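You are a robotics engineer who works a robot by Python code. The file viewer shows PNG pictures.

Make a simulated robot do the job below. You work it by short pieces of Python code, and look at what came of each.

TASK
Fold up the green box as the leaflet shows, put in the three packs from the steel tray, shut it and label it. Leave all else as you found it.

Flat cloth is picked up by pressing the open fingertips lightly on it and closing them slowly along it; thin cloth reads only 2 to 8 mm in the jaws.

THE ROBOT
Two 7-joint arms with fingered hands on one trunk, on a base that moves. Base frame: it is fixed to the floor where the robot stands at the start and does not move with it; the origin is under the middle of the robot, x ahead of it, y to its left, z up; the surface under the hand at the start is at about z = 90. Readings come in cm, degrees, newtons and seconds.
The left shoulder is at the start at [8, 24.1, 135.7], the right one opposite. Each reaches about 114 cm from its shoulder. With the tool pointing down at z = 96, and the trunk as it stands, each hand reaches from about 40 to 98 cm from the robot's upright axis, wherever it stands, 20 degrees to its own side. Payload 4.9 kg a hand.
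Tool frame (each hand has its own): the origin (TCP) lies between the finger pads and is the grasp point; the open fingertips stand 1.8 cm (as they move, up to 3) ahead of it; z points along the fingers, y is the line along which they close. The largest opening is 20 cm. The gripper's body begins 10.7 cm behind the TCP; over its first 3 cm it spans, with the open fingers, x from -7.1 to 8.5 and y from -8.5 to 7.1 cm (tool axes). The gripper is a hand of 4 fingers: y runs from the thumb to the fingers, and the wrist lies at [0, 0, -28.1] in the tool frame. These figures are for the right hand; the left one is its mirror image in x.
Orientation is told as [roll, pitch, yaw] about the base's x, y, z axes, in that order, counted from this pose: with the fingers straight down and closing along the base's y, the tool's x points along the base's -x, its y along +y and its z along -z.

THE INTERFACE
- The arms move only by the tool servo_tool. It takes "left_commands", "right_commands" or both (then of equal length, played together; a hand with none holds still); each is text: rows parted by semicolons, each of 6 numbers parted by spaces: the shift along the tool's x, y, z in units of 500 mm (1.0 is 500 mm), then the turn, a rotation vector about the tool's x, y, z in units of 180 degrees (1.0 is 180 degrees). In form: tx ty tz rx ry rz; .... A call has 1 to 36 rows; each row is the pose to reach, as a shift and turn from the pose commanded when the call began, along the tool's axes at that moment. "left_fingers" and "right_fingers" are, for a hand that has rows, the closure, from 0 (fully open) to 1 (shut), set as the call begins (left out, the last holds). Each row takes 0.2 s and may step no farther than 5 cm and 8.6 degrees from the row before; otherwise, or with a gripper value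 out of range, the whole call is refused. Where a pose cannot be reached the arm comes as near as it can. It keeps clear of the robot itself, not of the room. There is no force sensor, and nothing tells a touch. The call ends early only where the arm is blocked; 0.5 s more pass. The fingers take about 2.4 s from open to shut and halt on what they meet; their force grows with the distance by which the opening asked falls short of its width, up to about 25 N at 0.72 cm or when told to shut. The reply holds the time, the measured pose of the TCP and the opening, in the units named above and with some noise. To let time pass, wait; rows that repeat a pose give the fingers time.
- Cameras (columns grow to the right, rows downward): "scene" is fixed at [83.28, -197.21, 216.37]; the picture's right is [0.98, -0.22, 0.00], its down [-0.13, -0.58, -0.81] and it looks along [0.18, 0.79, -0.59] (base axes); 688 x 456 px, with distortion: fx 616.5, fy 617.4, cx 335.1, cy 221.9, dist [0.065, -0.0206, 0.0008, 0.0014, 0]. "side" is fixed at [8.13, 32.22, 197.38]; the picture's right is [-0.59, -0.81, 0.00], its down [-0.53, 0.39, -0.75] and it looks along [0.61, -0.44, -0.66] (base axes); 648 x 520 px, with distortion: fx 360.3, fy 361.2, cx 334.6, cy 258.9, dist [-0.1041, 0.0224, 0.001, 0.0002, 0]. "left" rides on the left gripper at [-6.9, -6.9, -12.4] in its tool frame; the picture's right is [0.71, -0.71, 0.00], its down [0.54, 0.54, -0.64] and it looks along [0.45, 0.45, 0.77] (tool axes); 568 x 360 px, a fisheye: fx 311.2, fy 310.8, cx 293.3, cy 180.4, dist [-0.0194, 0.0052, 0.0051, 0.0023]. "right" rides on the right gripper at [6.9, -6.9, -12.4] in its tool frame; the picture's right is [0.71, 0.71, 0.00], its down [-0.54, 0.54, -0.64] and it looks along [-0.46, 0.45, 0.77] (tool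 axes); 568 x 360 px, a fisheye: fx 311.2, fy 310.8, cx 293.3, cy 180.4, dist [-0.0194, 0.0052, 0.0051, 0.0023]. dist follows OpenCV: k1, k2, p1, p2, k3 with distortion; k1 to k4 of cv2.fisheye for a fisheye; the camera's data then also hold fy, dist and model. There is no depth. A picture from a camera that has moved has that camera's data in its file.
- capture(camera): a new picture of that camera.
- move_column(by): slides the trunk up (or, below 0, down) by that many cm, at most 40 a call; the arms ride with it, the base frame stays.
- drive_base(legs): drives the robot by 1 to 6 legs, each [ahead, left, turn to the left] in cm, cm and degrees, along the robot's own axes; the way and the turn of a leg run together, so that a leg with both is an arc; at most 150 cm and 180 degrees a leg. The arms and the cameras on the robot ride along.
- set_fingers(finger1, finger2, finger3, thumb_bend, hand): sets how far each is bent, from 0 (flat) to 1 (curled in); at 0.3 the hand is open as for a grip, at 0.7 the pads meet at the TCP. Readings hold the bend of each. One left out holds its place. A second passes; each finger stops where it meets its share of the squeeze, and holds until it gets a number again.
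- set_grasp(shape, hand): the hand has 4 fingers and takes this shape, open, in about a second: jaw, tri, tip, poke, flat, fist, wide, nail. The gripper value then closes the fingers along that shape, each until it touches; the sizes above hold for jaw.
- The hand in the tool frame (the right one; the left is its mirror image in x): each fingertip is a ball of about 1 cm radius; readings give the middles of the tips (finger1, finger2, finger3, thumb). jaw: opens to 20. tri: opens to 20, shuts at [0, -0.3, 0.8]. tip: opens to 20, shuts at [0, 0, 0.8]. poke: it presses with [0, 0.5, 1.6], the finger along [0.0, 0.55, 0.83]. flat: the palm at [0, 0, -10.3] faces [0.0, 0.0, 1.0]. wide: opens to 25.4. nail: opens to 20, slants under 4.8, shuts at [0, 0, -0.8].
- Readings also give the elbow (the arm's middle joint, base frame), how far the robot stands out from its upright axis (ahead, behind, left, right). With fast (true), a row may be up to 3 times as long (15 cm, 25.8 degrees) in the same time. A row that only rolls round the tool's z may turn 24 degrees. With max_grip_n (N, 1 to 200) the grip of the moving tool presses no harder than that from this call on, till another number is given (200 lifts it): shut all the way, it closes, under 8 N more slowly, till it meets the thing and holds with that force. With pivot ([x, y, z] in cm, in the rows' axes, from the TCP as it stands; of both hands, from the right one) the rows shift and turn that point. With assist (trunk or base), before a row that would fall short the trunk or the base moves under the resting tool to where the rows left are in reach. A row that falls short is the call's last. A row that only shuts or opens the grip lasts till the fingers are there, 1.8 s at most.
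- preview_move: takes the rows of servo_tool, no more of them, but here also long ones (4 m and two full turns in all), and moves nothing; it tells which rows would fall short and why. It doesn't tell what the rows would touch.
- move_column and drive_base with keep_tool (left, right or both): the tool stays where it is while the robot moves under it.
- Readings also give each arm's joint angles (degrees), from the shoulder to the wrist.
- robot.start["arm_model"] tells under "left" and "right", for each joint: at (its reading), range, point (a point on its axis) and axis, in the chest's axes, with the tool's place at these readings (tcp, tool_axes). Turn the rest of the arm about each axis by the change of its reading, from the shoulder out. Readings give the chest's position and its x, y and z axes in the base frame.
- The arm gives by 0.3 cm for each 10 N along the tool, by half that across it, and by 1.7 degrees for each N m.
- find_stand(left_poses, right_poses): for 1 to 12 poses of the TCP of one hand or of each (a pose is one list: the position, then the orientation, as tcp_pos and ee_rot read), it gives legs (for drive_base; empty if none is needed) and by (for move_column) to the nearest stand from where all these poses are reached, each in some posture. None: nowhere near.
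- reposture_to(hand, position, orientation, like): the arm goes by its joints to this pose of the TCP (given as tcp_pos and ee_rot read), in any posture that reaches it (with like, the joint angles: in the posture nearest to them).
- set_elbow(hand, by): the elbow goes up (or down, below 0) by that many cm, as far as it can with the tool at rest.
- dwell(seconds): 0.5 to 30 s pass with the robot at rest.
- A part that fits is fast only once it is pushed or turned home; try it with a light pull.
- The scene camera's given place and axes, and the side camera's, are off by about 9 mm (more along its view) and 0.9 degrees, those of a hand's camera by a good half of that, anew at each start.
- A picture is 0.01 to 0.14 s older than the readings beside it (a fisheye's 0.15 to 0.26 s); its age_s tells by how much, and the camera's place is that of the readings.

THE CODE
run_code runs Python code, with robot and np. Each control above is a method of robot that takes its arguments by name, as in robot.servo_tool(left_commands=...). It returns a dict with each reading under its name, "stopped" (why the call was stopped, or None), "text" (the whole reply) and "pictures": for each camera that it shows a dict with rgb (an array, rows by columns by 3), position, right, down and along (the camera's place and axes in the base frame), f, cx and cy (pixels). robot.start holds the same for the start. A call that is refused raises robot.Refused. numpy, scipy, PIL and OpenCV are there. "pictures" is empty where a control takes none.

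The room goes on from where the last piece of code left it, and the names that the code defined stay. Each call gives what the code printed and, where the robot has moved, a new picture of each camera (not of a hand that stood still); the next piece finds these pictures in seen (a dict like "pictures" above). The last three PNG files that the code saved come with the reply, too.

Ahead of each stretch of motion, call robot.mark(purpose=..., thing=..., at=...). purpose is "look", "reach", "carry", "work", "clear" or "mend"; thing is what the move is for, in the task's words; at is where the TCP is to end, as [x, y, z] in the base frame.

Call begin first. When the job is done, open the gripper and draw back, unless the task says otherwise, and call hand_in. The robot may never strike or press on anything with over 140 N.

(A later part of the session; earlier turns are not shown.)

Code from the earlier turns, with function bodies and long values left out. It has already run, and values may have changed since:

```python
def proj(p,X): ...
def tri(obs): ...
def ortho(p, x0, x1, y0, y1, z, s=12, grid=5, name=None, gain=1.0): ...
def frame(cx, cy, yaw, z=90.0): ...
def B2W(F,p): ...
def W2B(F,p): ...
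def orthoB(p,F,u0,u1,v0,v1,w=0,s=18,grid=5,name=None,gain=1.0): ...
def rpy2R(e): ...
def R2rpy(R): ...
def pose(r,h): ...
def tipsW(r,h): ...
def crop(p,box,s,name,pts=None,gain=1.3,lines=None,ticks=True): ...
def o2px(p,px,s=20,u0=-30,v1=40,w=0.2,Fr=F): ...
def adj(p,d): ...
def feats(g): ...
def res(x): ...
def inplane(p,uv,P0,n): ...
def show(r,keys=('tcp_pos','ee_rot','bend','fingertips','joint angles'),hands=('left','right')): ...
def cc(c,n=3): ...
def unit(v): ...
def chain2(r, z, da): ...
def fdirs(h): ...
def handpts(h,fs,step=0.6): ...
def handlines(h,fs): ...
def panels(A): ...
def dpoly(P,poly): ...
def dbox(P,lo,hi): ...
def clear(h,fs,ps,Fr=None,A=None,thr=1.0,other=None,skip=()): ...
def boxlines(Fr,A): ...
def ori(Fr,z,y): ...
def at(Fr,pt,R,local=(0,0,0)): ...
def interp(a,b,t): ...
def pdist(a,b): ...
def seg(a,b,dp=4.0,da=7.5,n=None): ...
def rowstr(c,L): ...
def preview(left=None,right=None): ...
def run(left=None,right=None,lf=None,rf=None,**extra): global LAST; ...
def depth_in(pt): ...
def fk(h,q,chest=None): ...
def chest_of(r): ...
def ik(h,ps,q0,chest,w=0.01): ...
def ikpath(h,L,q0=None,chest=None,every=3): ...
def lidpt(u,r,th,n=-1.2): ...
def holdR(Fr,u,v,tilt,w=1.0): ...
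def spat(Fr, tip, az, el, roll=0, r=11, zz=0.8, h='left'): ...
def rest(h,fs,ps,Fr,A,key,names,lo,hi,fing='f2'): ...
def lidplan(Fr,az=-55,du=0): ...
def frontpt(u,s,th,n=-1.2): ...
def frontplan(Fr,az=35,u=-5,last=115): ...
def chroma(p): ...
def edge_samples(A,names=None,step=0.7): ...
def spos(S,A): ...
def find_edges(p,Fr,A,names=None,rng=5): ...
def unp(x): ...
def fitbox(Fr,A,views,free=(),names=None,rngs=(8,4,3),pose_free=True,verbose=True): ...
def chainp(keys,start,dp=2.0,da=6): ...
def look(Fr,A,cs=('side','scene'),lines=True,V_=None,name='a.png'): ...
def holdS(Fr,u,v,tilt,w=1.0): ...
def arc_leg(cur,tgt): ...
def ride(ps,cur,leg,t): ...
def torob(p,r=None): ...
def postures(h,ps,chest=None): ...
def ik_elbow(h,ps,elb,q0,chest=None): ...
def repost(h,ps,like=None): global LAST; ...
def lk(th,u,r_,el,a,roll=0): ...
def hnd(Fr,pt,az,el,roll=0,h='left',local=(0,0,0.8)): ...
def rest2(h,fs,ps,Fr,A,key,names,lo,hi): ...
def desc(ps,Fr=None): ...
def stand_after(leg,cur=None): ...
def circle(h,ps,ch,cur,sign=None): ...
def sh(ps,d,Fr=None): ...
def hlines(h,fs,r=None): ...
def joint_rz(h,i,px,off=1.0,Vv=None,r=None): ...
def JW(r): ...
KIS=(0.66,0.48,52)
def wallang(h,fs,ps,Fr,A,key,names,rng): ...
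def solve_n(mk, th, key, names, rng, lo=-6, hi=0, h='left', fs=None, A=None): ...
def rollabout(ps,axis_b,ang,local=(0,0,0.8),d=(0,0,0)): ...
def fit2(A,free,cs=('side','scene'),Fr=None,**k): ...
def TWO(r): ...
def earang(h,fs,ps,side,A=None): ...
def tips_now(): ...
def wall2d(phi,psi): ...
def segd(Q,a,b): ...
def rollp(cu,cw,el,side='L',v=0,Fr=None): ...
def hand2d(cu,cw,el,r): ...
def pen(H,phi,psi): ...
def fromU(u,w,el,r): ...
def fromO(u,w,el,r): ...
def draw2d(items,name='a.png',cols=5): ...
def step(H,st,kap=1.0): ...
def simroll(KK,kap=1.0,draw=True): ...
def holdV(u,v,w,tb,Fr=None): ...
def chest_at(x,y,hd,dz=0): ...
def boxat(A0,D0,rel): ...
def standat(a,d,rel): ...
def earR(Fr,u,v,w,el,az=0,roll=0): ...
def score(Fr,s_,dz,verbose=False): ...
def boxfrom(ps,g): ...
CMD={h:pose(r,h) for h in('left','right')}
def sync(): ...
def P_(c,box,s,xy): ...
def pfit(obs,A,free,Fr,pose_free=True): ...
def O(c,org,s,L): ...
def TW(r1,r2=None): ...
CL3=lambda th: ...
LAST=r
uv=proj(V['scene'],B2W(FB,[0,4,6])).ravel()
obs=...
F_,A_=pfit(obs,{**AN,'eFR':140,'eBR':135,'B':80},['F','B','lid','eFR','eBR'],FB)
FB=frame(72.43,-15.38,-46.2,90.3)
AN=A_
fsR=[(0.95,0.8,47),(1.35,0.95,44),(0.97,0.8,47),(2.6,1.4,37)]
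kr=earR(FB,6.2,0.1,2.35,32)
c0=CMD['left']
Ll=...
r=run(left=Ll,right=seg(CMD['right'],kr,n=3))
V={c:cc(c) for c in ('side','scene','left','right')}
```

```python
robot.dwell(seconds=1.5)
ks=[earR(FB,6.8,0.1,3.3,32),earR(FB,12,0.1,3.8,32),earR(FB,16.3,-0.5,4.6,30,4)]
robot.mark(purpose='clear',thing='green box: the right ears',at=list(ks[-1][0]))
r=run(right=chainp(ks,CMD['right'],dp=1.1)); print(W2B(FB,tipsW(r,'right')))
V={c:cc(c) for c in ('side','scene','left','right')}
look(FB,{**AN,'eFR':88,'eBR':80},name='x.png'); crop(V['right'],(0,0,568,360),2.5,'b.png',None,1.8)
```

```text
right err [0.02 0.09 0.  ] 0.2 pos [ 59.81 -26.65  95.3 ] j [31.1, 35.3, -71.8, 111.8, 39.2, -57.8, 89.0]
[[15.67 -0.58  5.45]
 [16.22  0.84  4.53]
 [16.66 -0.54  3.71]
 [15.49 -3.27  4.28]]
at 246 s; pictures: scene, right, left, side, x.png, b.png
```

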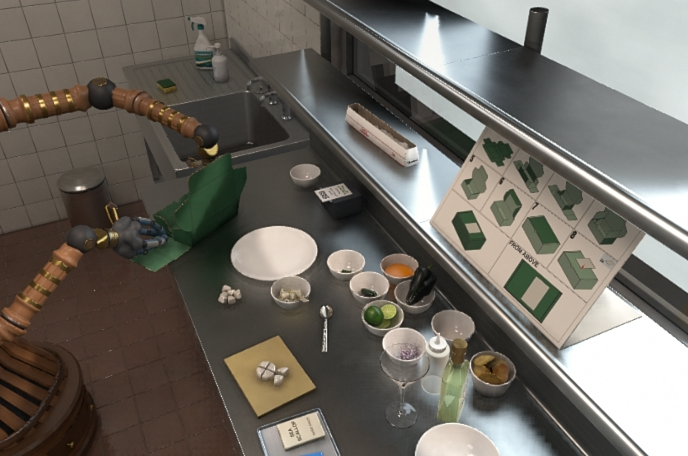

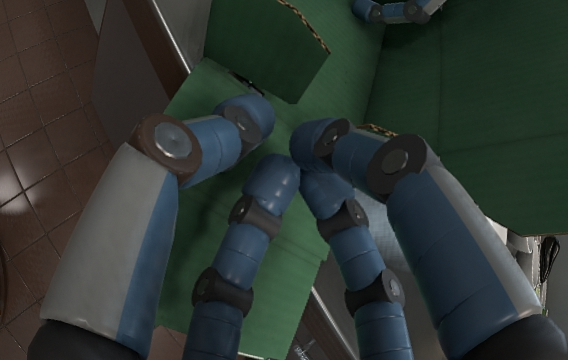

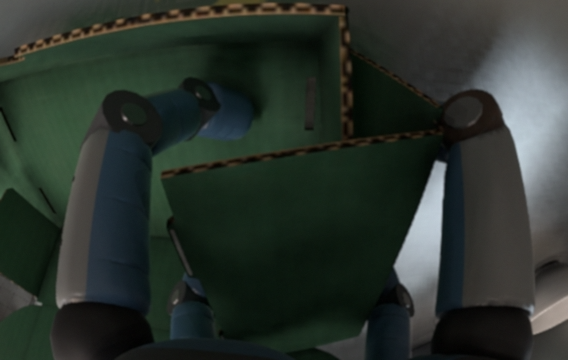

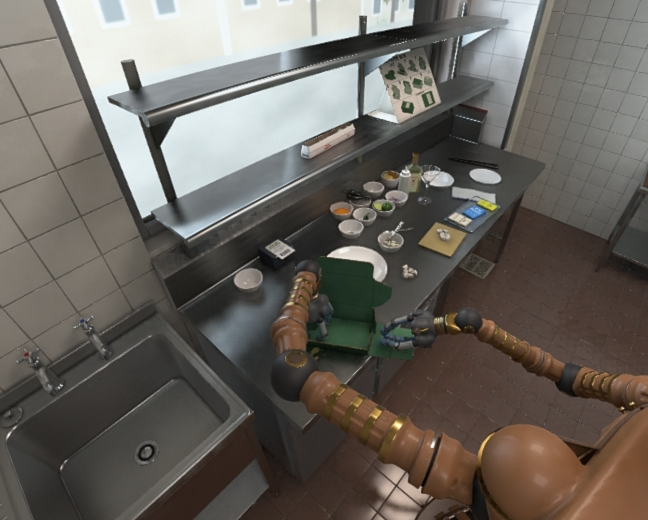

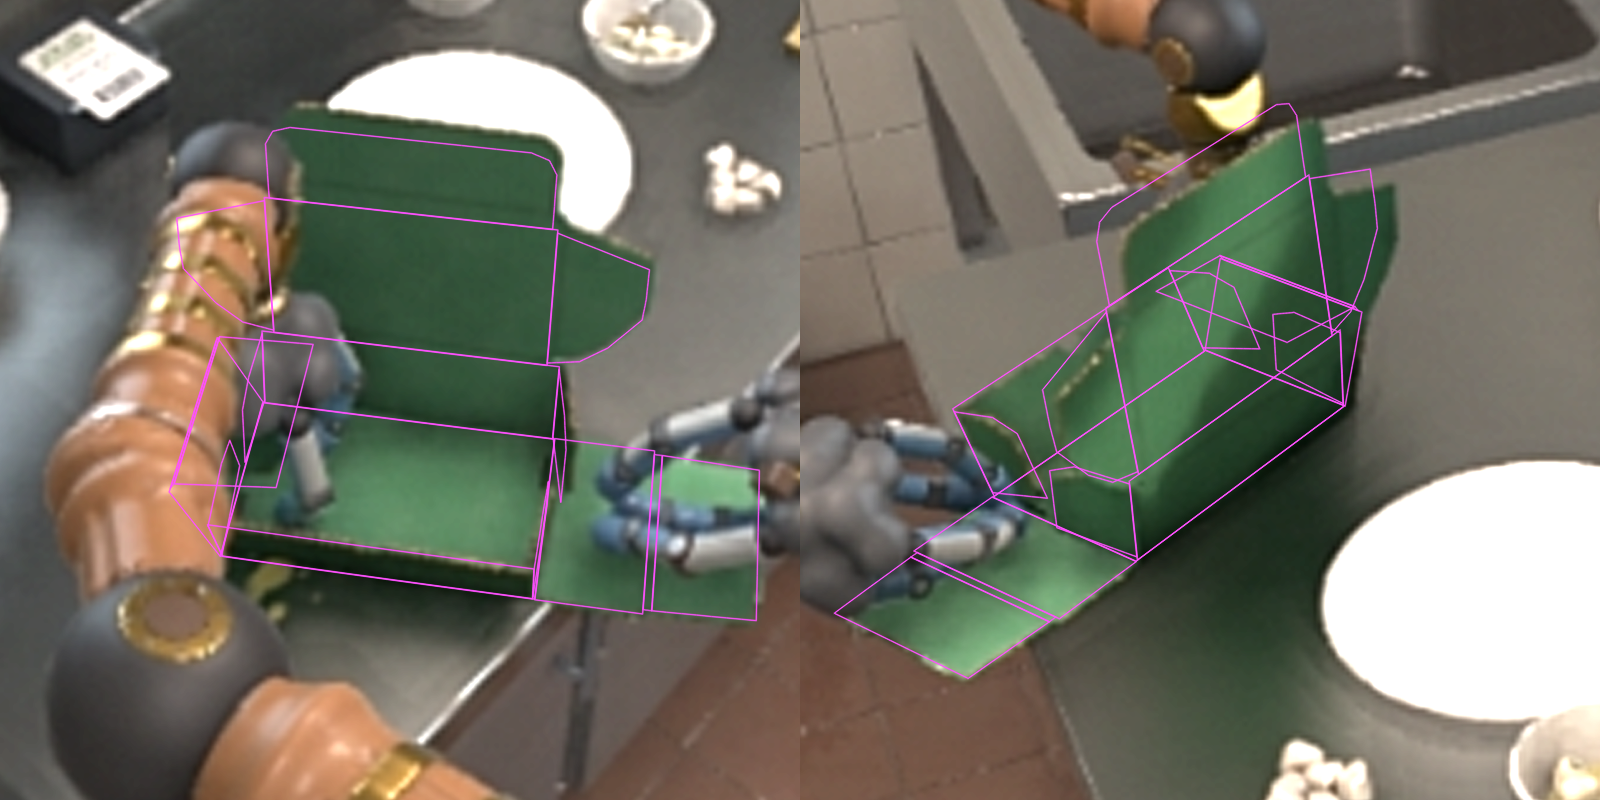

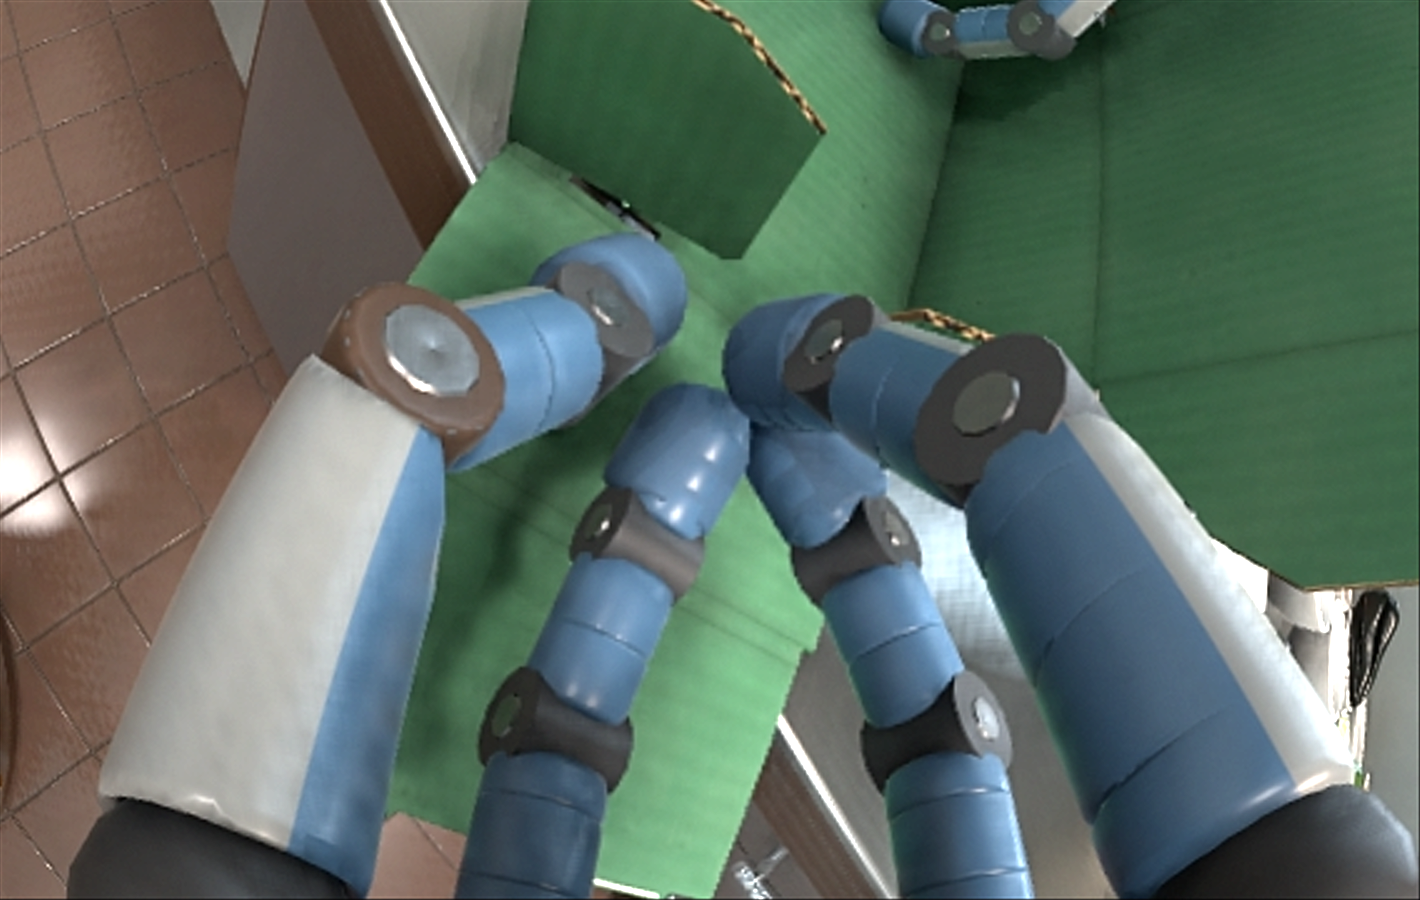

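```python
print(LAST['left_bend'],LAST['left_fingertips'],W2B(FB,tipsW(LAST,'left')), LAST['left_tcp_pos'],CMD['left'][0])
obs=O('right',(0,0),2.5,[((735,25),('eFR',3)),((823,131),('eFR',2)),((735,258),('eFR',1)),((1097,392),('B',2)),((925,313),('eBR',3)),((575,180),(0,[10.62,-5.15,0.1])),((657,235),(0,[10.62,-2.3,0.1])),((510,143),('F',1)),((820,645),('oR',2))])
obs+=O('left',(0,0),1,[((345,10),('F',3)),((311,77),(0,[-10.62,-5.15,0.1])),((309,131),(0,[-10.62,-2.3,0.1])),((162,175),('iL',3)),((440,132),('iL',0))])
uv=proj(V['side'],B2W(FB,[0,4,6])).ravel(); obs+=O('side',uv-80,800.5/160,[((562,217),('tk',1)),((757,620),('iR',3)),((757,468),('iR',2))])
uv=proj(V['scene'],B2W(FB,[0,4,6])).ravel(); obs+=O('scene',uv-85,800.5/170,[((968-800,678),('iR',2)),((842-800,615),('iR',3)),((1143-800,488),('B',2)),((1130-800,322),('tk',1)),((1330-800,193),('tk',0)),((957-800,410),('F',2))])
F_,A_=pfit(obs,{**AN,'eFR':88,'eBR':80,'B':78},['F','B','lid','eFR','eBR','oL','iL'],FB)
for r2,rt,u in[(10.8,11.6,13),(10.8,11.6,9.3),(8.4,8.5,9.3)]:
    print(r2,rt,u,clear('right',[KIS,JW(r2),KIS,JW(rt)],earR(F_,u,0,5.0,18),F_,A_,thr=1.3))
print(preview(right=chainp([earR(F_,9.3,0,5,18)],CMD['right']))[:80])
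```

```text
[0.59, 0.59, 0.57, 0.56] [[-3.95, 0.06, 0.61], [-0.12, 4.0, 0.65], [4.42, -0.02, 0.66], [0.01, -4.59, 0.79]] [[ -7.13  -3.01   1.11]
 [ -6.93   2.48   1.08]
 [-12.97   2.99   1.02]
 [-13.23  -3.36   0.88]] [79.45, -8.38, 92.0] [79.38 -8.44 91.35]
[ 72.69 -15.62 -46.94] {'F': np.float64(68.8), 'B': np.float64(81.9), 'lid': np.float64(1.3), 'eFR': np.float64(80.4), 'eBR': np.float64(82.5), 'oL': np.float64(64.7), 'iL': np.float64(104.0)}
[[0.3, 0.04], [0.06, -0.01], [0.08, 0.27], [-0.07, 0.09], [2.15, 0.03], [0.19, -0.21], [0.21, -0.03], [0.14, -0.06], [0.01, -0.04], [-0.15, -0.15], [-0.24, 0.11], [-0.24, -0.01], [-0.1, -0.02], [0.17, 0.06], [-0.37, -0.56], [-0.2, -0.01], [0.21, 0.13], [-0.07, 0.03], [-0.51, -0.23], [-0.73, -0.3], [0.09, -0.35], [-0.03, -0.37], [-0.28, -0.14]]
10.8 11.6 13 {'eFR': (1.09, 'f2d'), 'eBR': (0.65, 'f0d'), 'oR': (1.17, 'f2m'), 'sR': (0.98, 'f2p'), 'iR': (0.93, 'f2p')}
10.8 11.6 9.3 {'counter': (1.18, 'f2p'), 'F': (0.86, 'f3d'), 'eFR': (0.01, 'f2m'), 'eBR': (-0.26, 'f2m'), 'oR': (0.93, 'f2p')}
8.4 8.5 9.3 {'counter': (1.18, 'f2p'), 'F': (-0.61, 'f3d'), 'eFR': (-0.85, 'f3d'), 'B': (-0.52, 'f1d'), 'eBR': (-0.35, 'f1d'), 'lid': (0.84, 'f1d'), 'dR': (0.94, 'f1m'), 'oR': (0.93, 'f2p')}
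every row is in reach
right fingertips at the last pose, as now bent (base frame
at 246 s; pictures: scene, side
```

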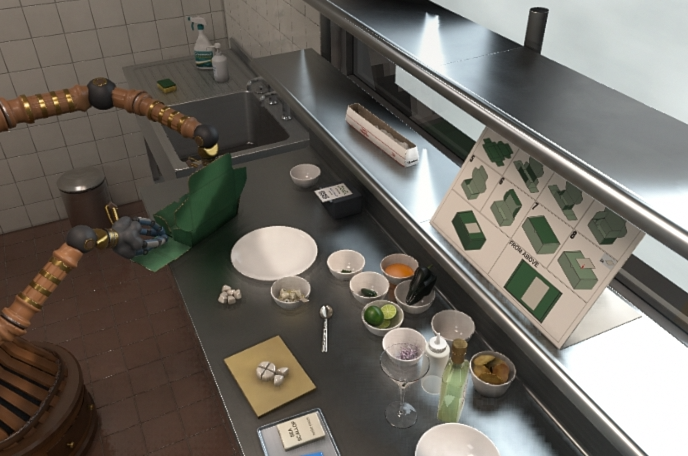

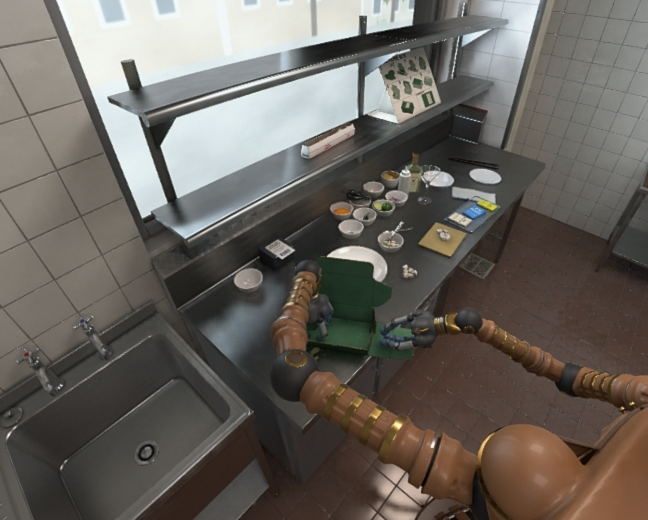

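```python
FB=frame(72.6,-15.5,-46.7,90.3); AN={**A_,'eFR':85,'eBR':80}
ka=earR(FB,14.5,0,5.0,20); kb=earR(FB,9.4,0,5.1,18)
robot.mark(purpose='work',thing='green box: set the front and back walls upright',at=list(kb[0]))
r=robot.set_fingers(finger1=0.715,finger2=0.27,finger3=0.715,thumb_bend=0.26,hand='right'); print(r['right_bend'])
r=run(right=seg(CMD['right'],ka,n=5)+seg(ka,kb,1.1)); print(r['right_bend'],W2B(FB,tipsW(r,'right')))
r=robot.set_fingers(finger2=0.395,thumb_bend=0.41,hand='right'); LAST=r; print(r['right_bend'],W2B(FB,tipsW(r,'right')), r['left_fingertips'])
V={c:cc(c) for c in ('side','scene','left','right')}
look(FB,{**AN,'F':90,'B':90},name='x.png'); crop(V['right'],(0,0,568,360),2.5,'b.png',None,1.8,boxlines(FB,{**AN,'F':90,'B':90})); crop(V['left'],(0,0,568,360),2.5,'a.png',None,1.8)
```

```text
[0.71, 0.49, 0.7, 0.32]
right err [0.15 0.06 0.06] 0.3 pos [ 65.36 -22.41  95.71] j [24.7, 36.2, -69.4, 100.3, 46.8, -39.1, 79.3]
[0.71, 0.27, 0.7, 0.28] [[  9.1    0.06   5.99]
 [  9.31  11.45   5.22]
 [  9.72   0.09   4.35]
 [  9.73 -12.21   5.24]]
[0.7, 0.34, 0.71, 0.42] [[ 9.07  0.04  5.95]
 [ 9.15  9.89  5.04]
 [ 9.53  0.2   4.34]
 [ 9.16 -8.53  5.09]] [[-3.95, 0.06, 0.61], [-0.12, 4.0, 0.65], [4.42, -0.02, 0.66], [0.01, -4.59, 0.79]]
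at 253 s; pictures: scene, right, left, side, x.png, b.png, a.png
```

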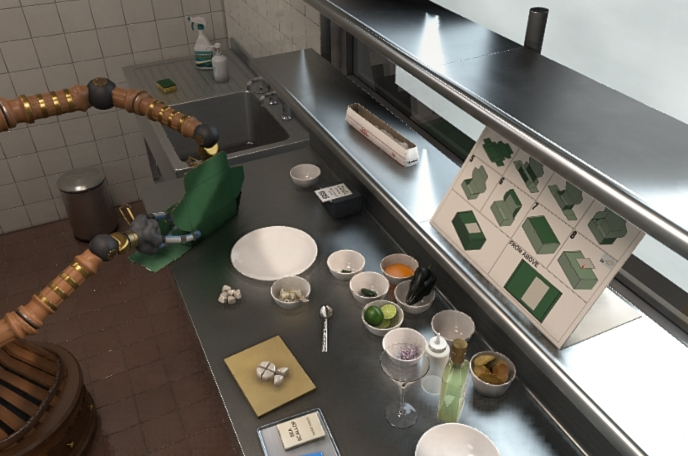

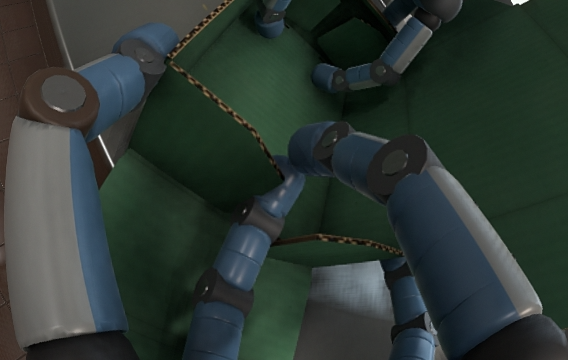

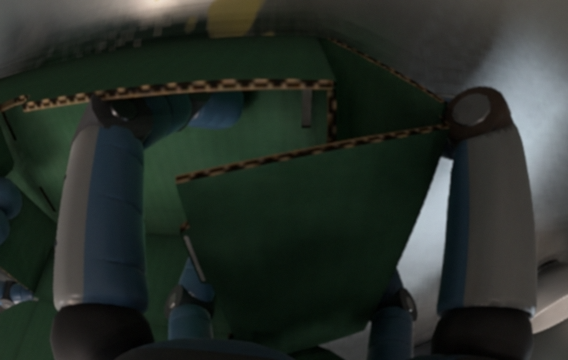

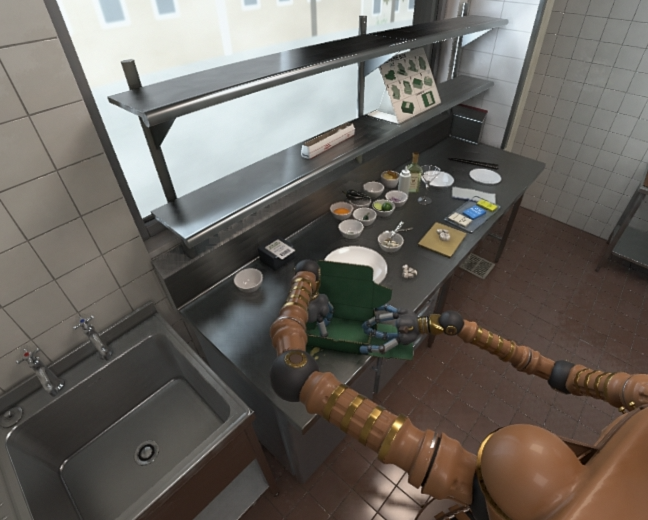

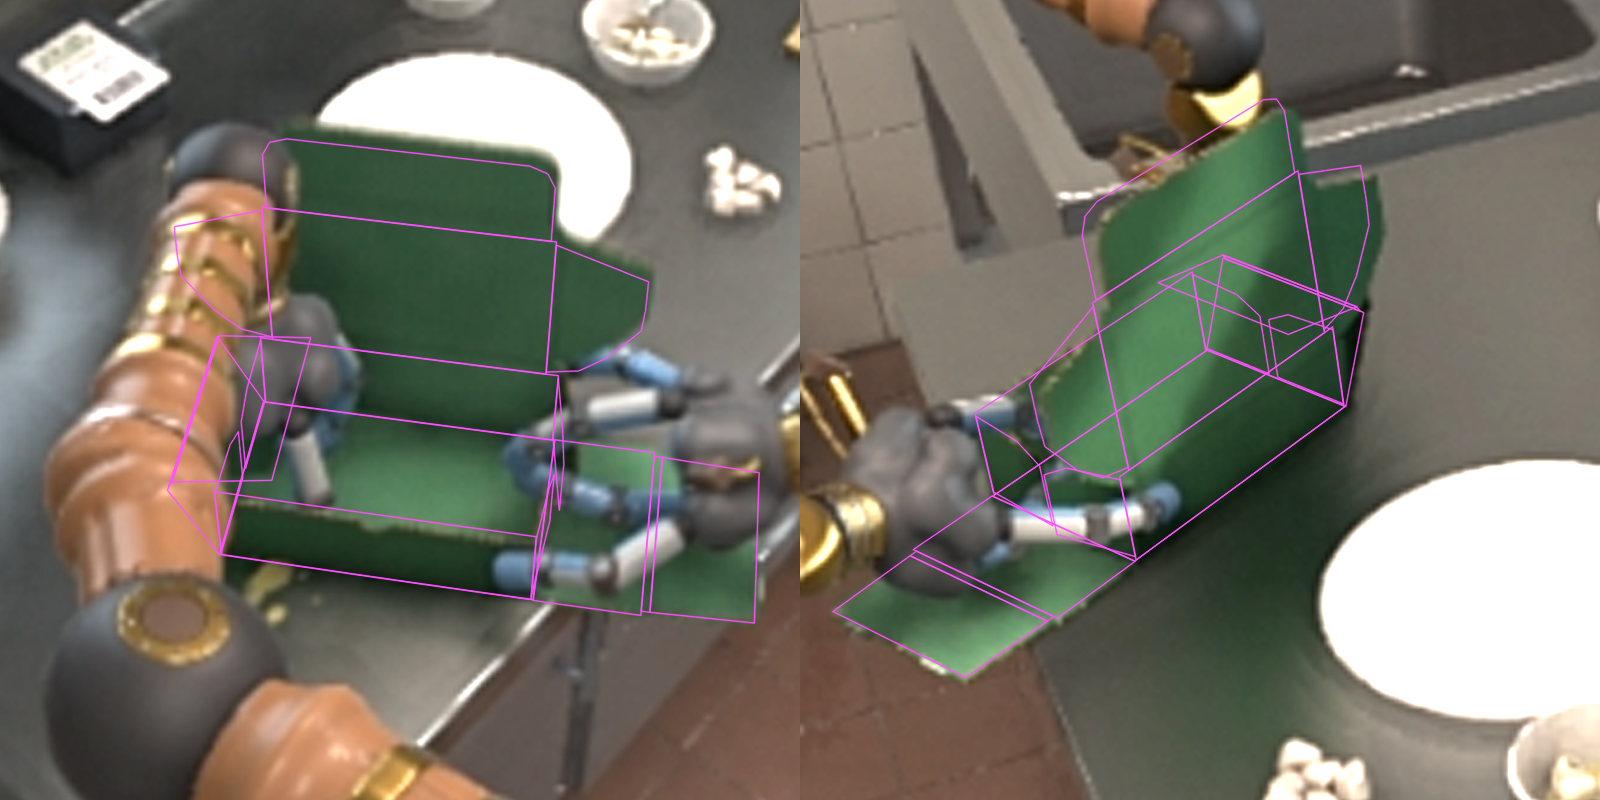

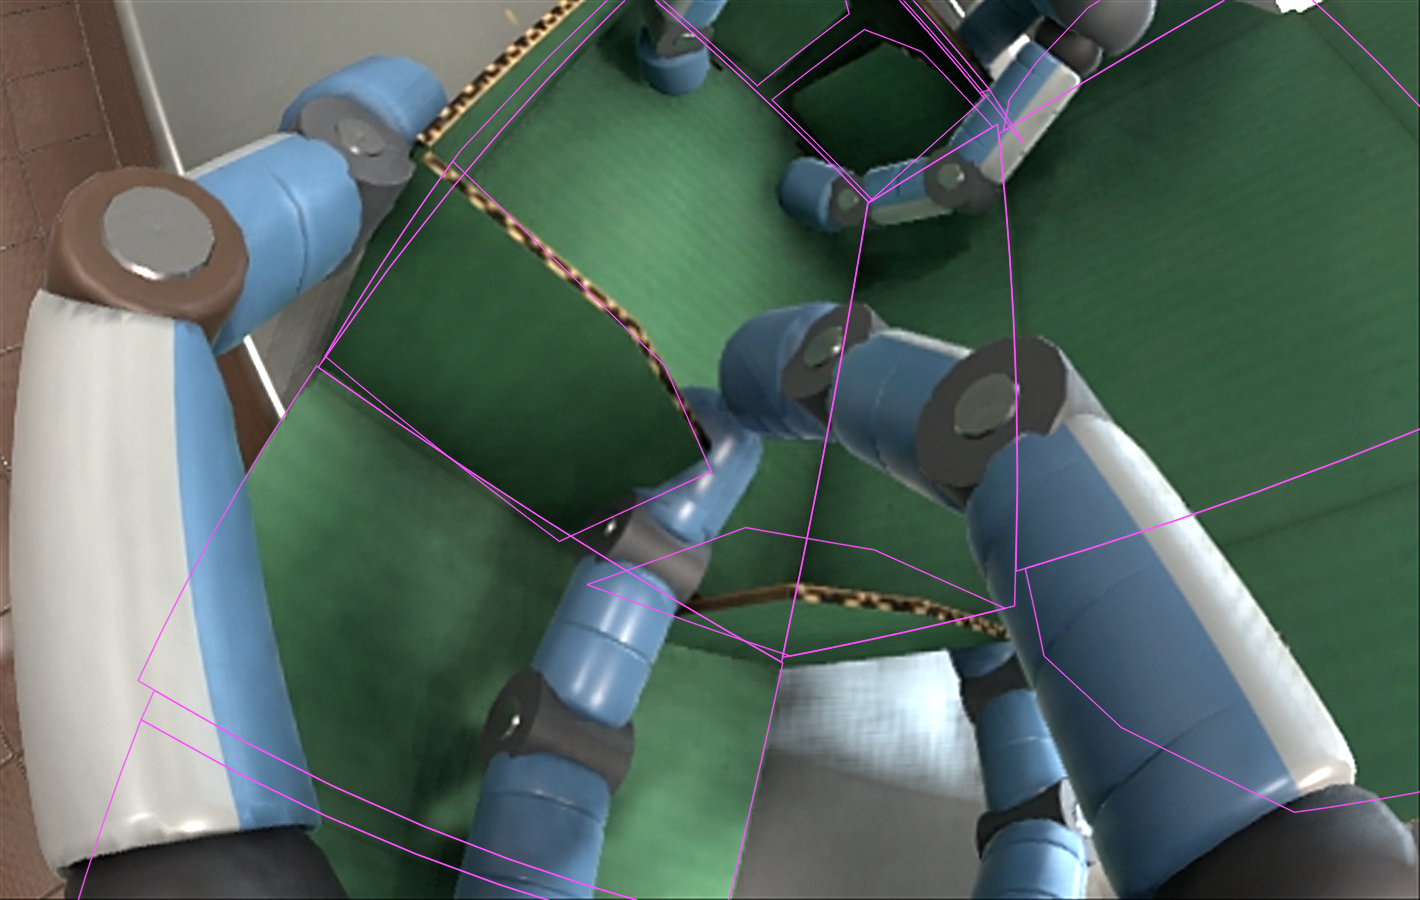

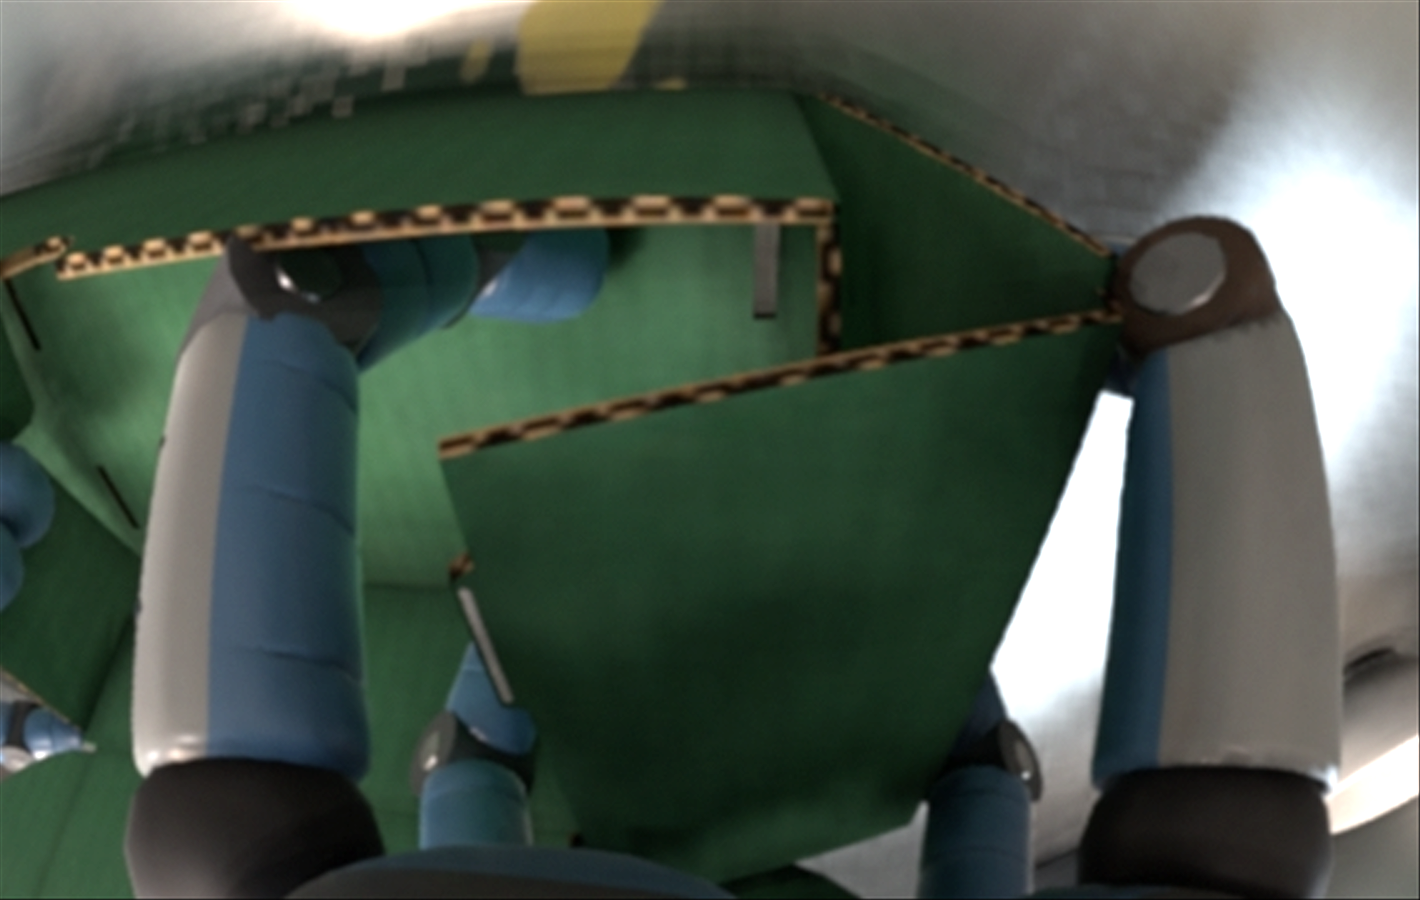

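```python
tn=tips_now(); print({h:np.round(W2B(FB,t),2).tolist() for h,t in tn.items()})
V={c:cc(c,4) for c in ('side','scene','left','right')}
crop(V['right'],(130,130,440,330),5,'b.png',None,2.0); look(FB,AN,name='x.png',lines=False)
```

```text
{'left': [[-6.39, -4.01, 0.3], [-6.17, 2.93, 0.3], [-13.25, 3.14, 0.2], [-13.32, -3.93, 0.2]], 'right': [[9.2, -0.01, 6.0], [9.43, 8.84, 5.1], [9.76, 0.15, 4.4], [9.17, -8.5, 5.0]]}
at 253 s; pictures: scene, side, b.png, x.png
```

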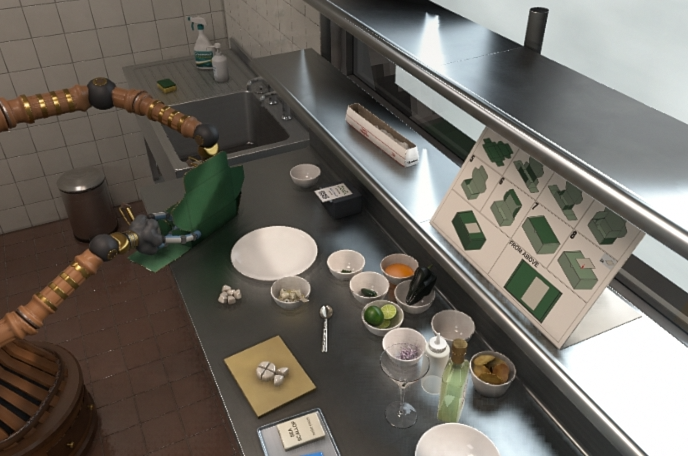

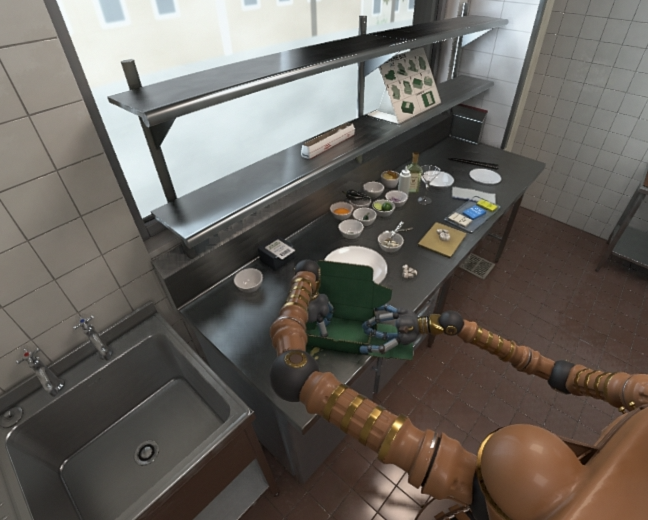

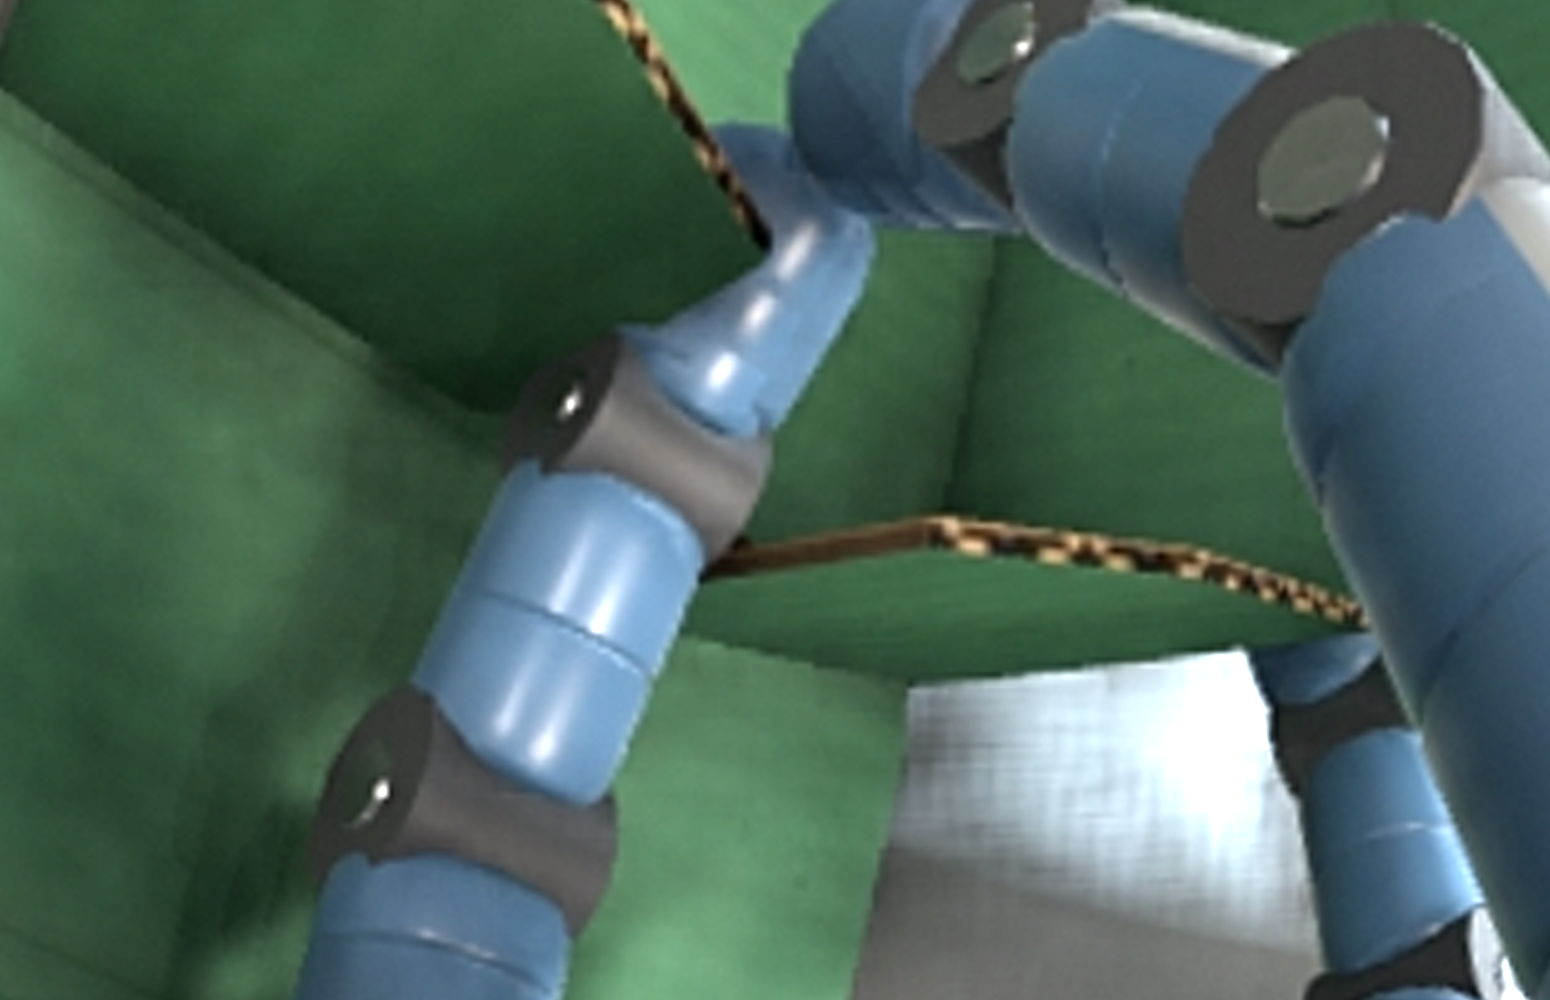

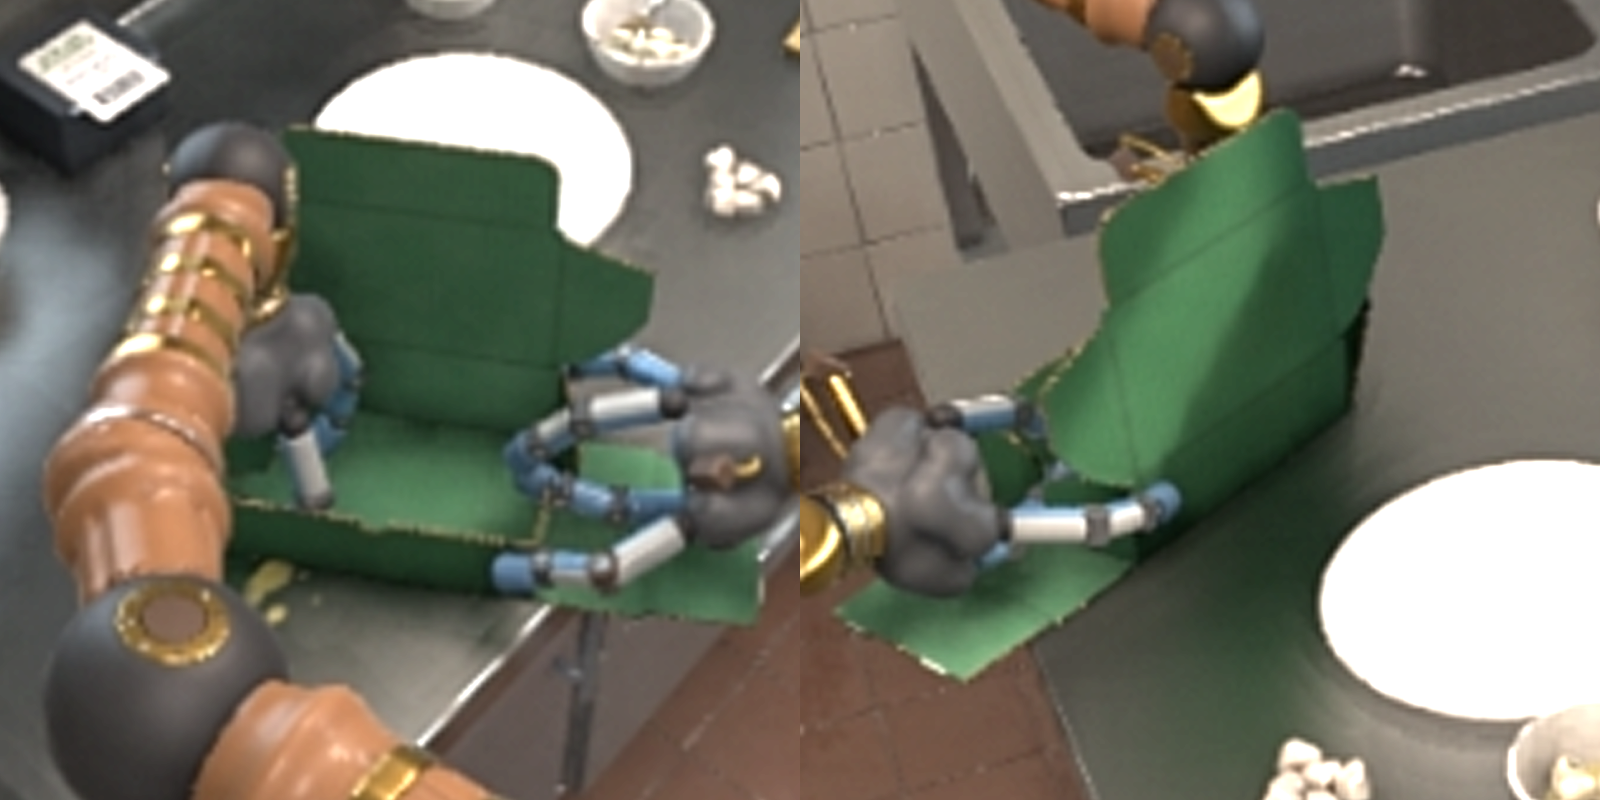

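```python
obs=O('right',(130,130),5,[((935,528),('eBR',2)),((908,686),('B',1)),((765,243),('eFR',2)),((1190,560),('eBR',3))])
obs+=O('right',(0,0),2.5,[((420,143),('F',2)),((632,322),('eFR',3)),((320,365),('F',1)),((145,683),('oR',3))])
obs+=O('left',(0,0),2.5,[((835,208),('F',3)),((765,316),(0,[-10.62,-2.3,0.1])),((440,450),('iL',3)),((1112,315),('iL',0))])
uv=proj(V['side'],B2W(FB,[0,4,6])).ravel(); obs+=O('side',uv-80,800.5/160,[((558,232),('tk',1)),((757,622),('iR',3)),((541,541),('F',2)),((565,368),('B',2))])
uv=proj(V['scene'],B2W(FB,[0,4,6])).ravel(); obs+=O('scene',uv-85,800.5/170,[((965-800,680),('iR',2)),((837-800,612),('iR',3)),((1137-800,484),('B',2)),((1110-800,308),('tk',1)),((1310-800,183),('tk',0))])
F_,A_=pfit(obs,{**AN,'eFR':88,'eBR':70,'B':82,'F':86},['F','B','lid','eFR','eBR','oL','iL'],FB)
crop(V['right'],(0,0,568,360),2.5,'b.png',None,1.8,boxlines(F_,A_))
```

```text
[ 72.61 -15.74 -46.97] {'F': np.float64(83.9), 'B': np.float64(83.6), 'lid': np.float64(5.6), 'eFR': np.float64(85.6), 'eBR': np.float64(73.0), 'oL': np.float64(61.0), 'iL': np.float64(103.1)}
[[0.13, 0.04], [0.14, -0.09], [0.11, 0.02], [0.03, -0.05], [-0.0, -0.18], [0.26, 0.18], [0.07, 0.1], [-0.12, 0.12], [-0.14, 0.03], [-0.24, 0.08], [-0.09, -0.01], [0.19, 0.05], [-0.14, -0.38], [-0.08, 0.0], [-0.3, 0.25], [-0.22, -0.14], [-0.11, -0.08], [-0.4, 0.02], [-0.71, -0.09], [-0.02, 0.02], [-0.08, -0.2]]
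at 253 s; pictures: b.png
```

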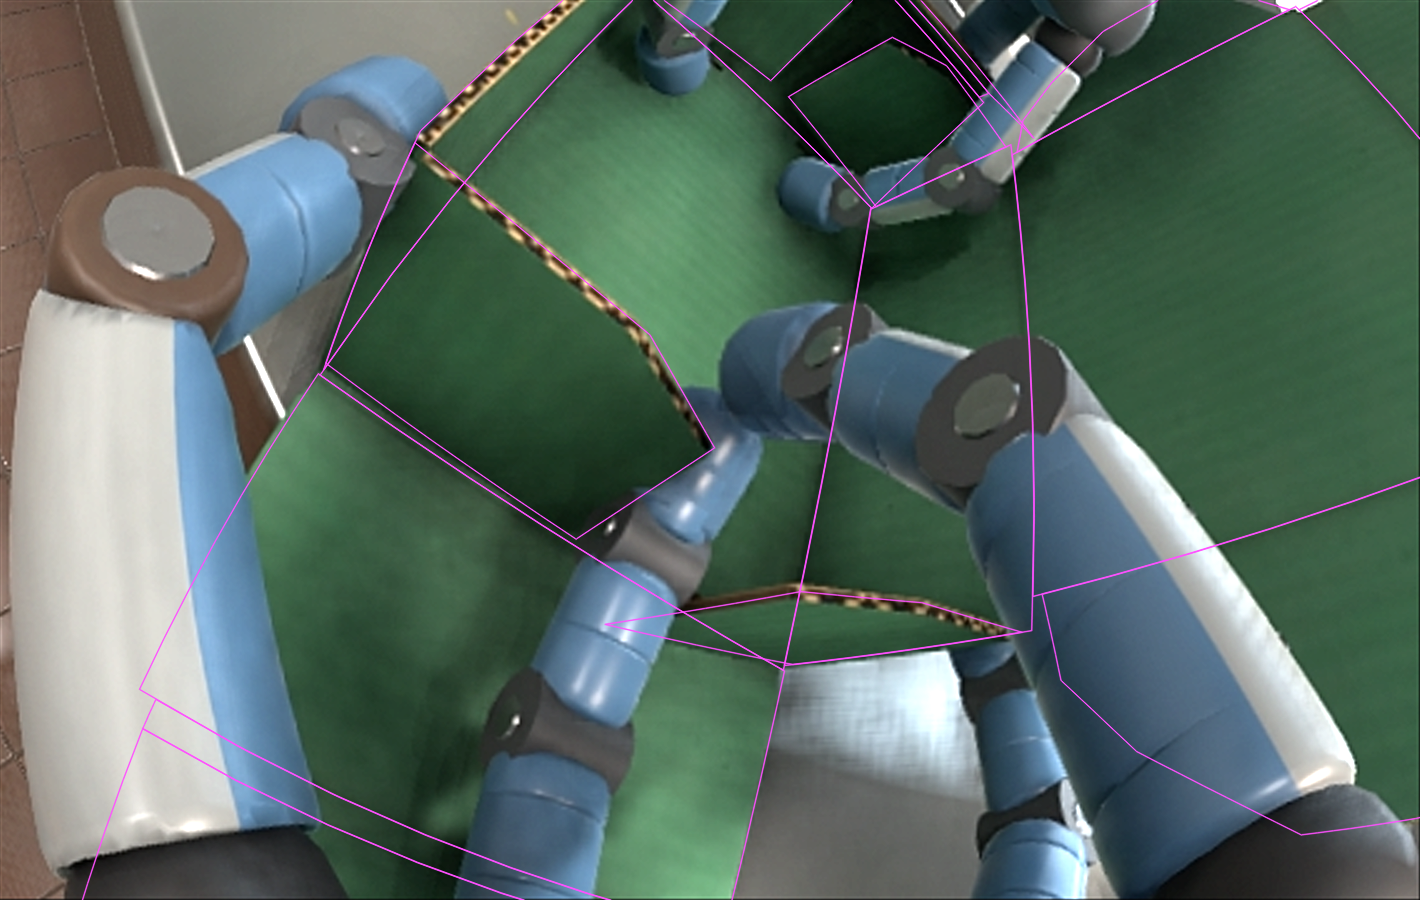

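```python
FB=frame(72.6,-15.65,-46.85,90.3); AN=A_
ka=earR(FB,15.6,-0.05,5.3,19)
robot.mark(purpose='clear',thing='green box: front and back walls',at=list(ka[0]))
r=run(right=seg(CMD['right'],ka,1.0)); print(r['right_bend'],W2B(FB,tipsW(r,'right')),r['left_fingertips'])
V={c:cc(c) for c in ('side','scene','left','right')}
look(FB,AN,name='x.png'); crop(V['right'],(0,0,568,360),2.5,'b.png',None,1.8,boxlines(FB,AN)); crop(V['left'],(0,0,568,360),2.5,'a.png',None,1.8,boxlines(FB,AN))
```

```text
right err [ 0.01  0.09 -0.09] 0.5 pos [ 60.64 -26.71  95.77] j [36.1, 31.9, -74.4, 108.5, 48.7, -43.5, 75.4]
[0.71, 0.39, 0.7, 0.42] [[15.38 -0.11  6.05]
 [15.56  8.58  5.28]
 [15.92 -0.14  4.38]
 [15.54 -8.3   5.19]] [[-5.04, -0.08, 0.81], [0.05, 5.08, 0.92], [5.05, 0.01, 0.85], [-0.02, -5.1, 0.81]]
at 255 s; pictures: scene, right, side, x.png, b.png, a.png
```

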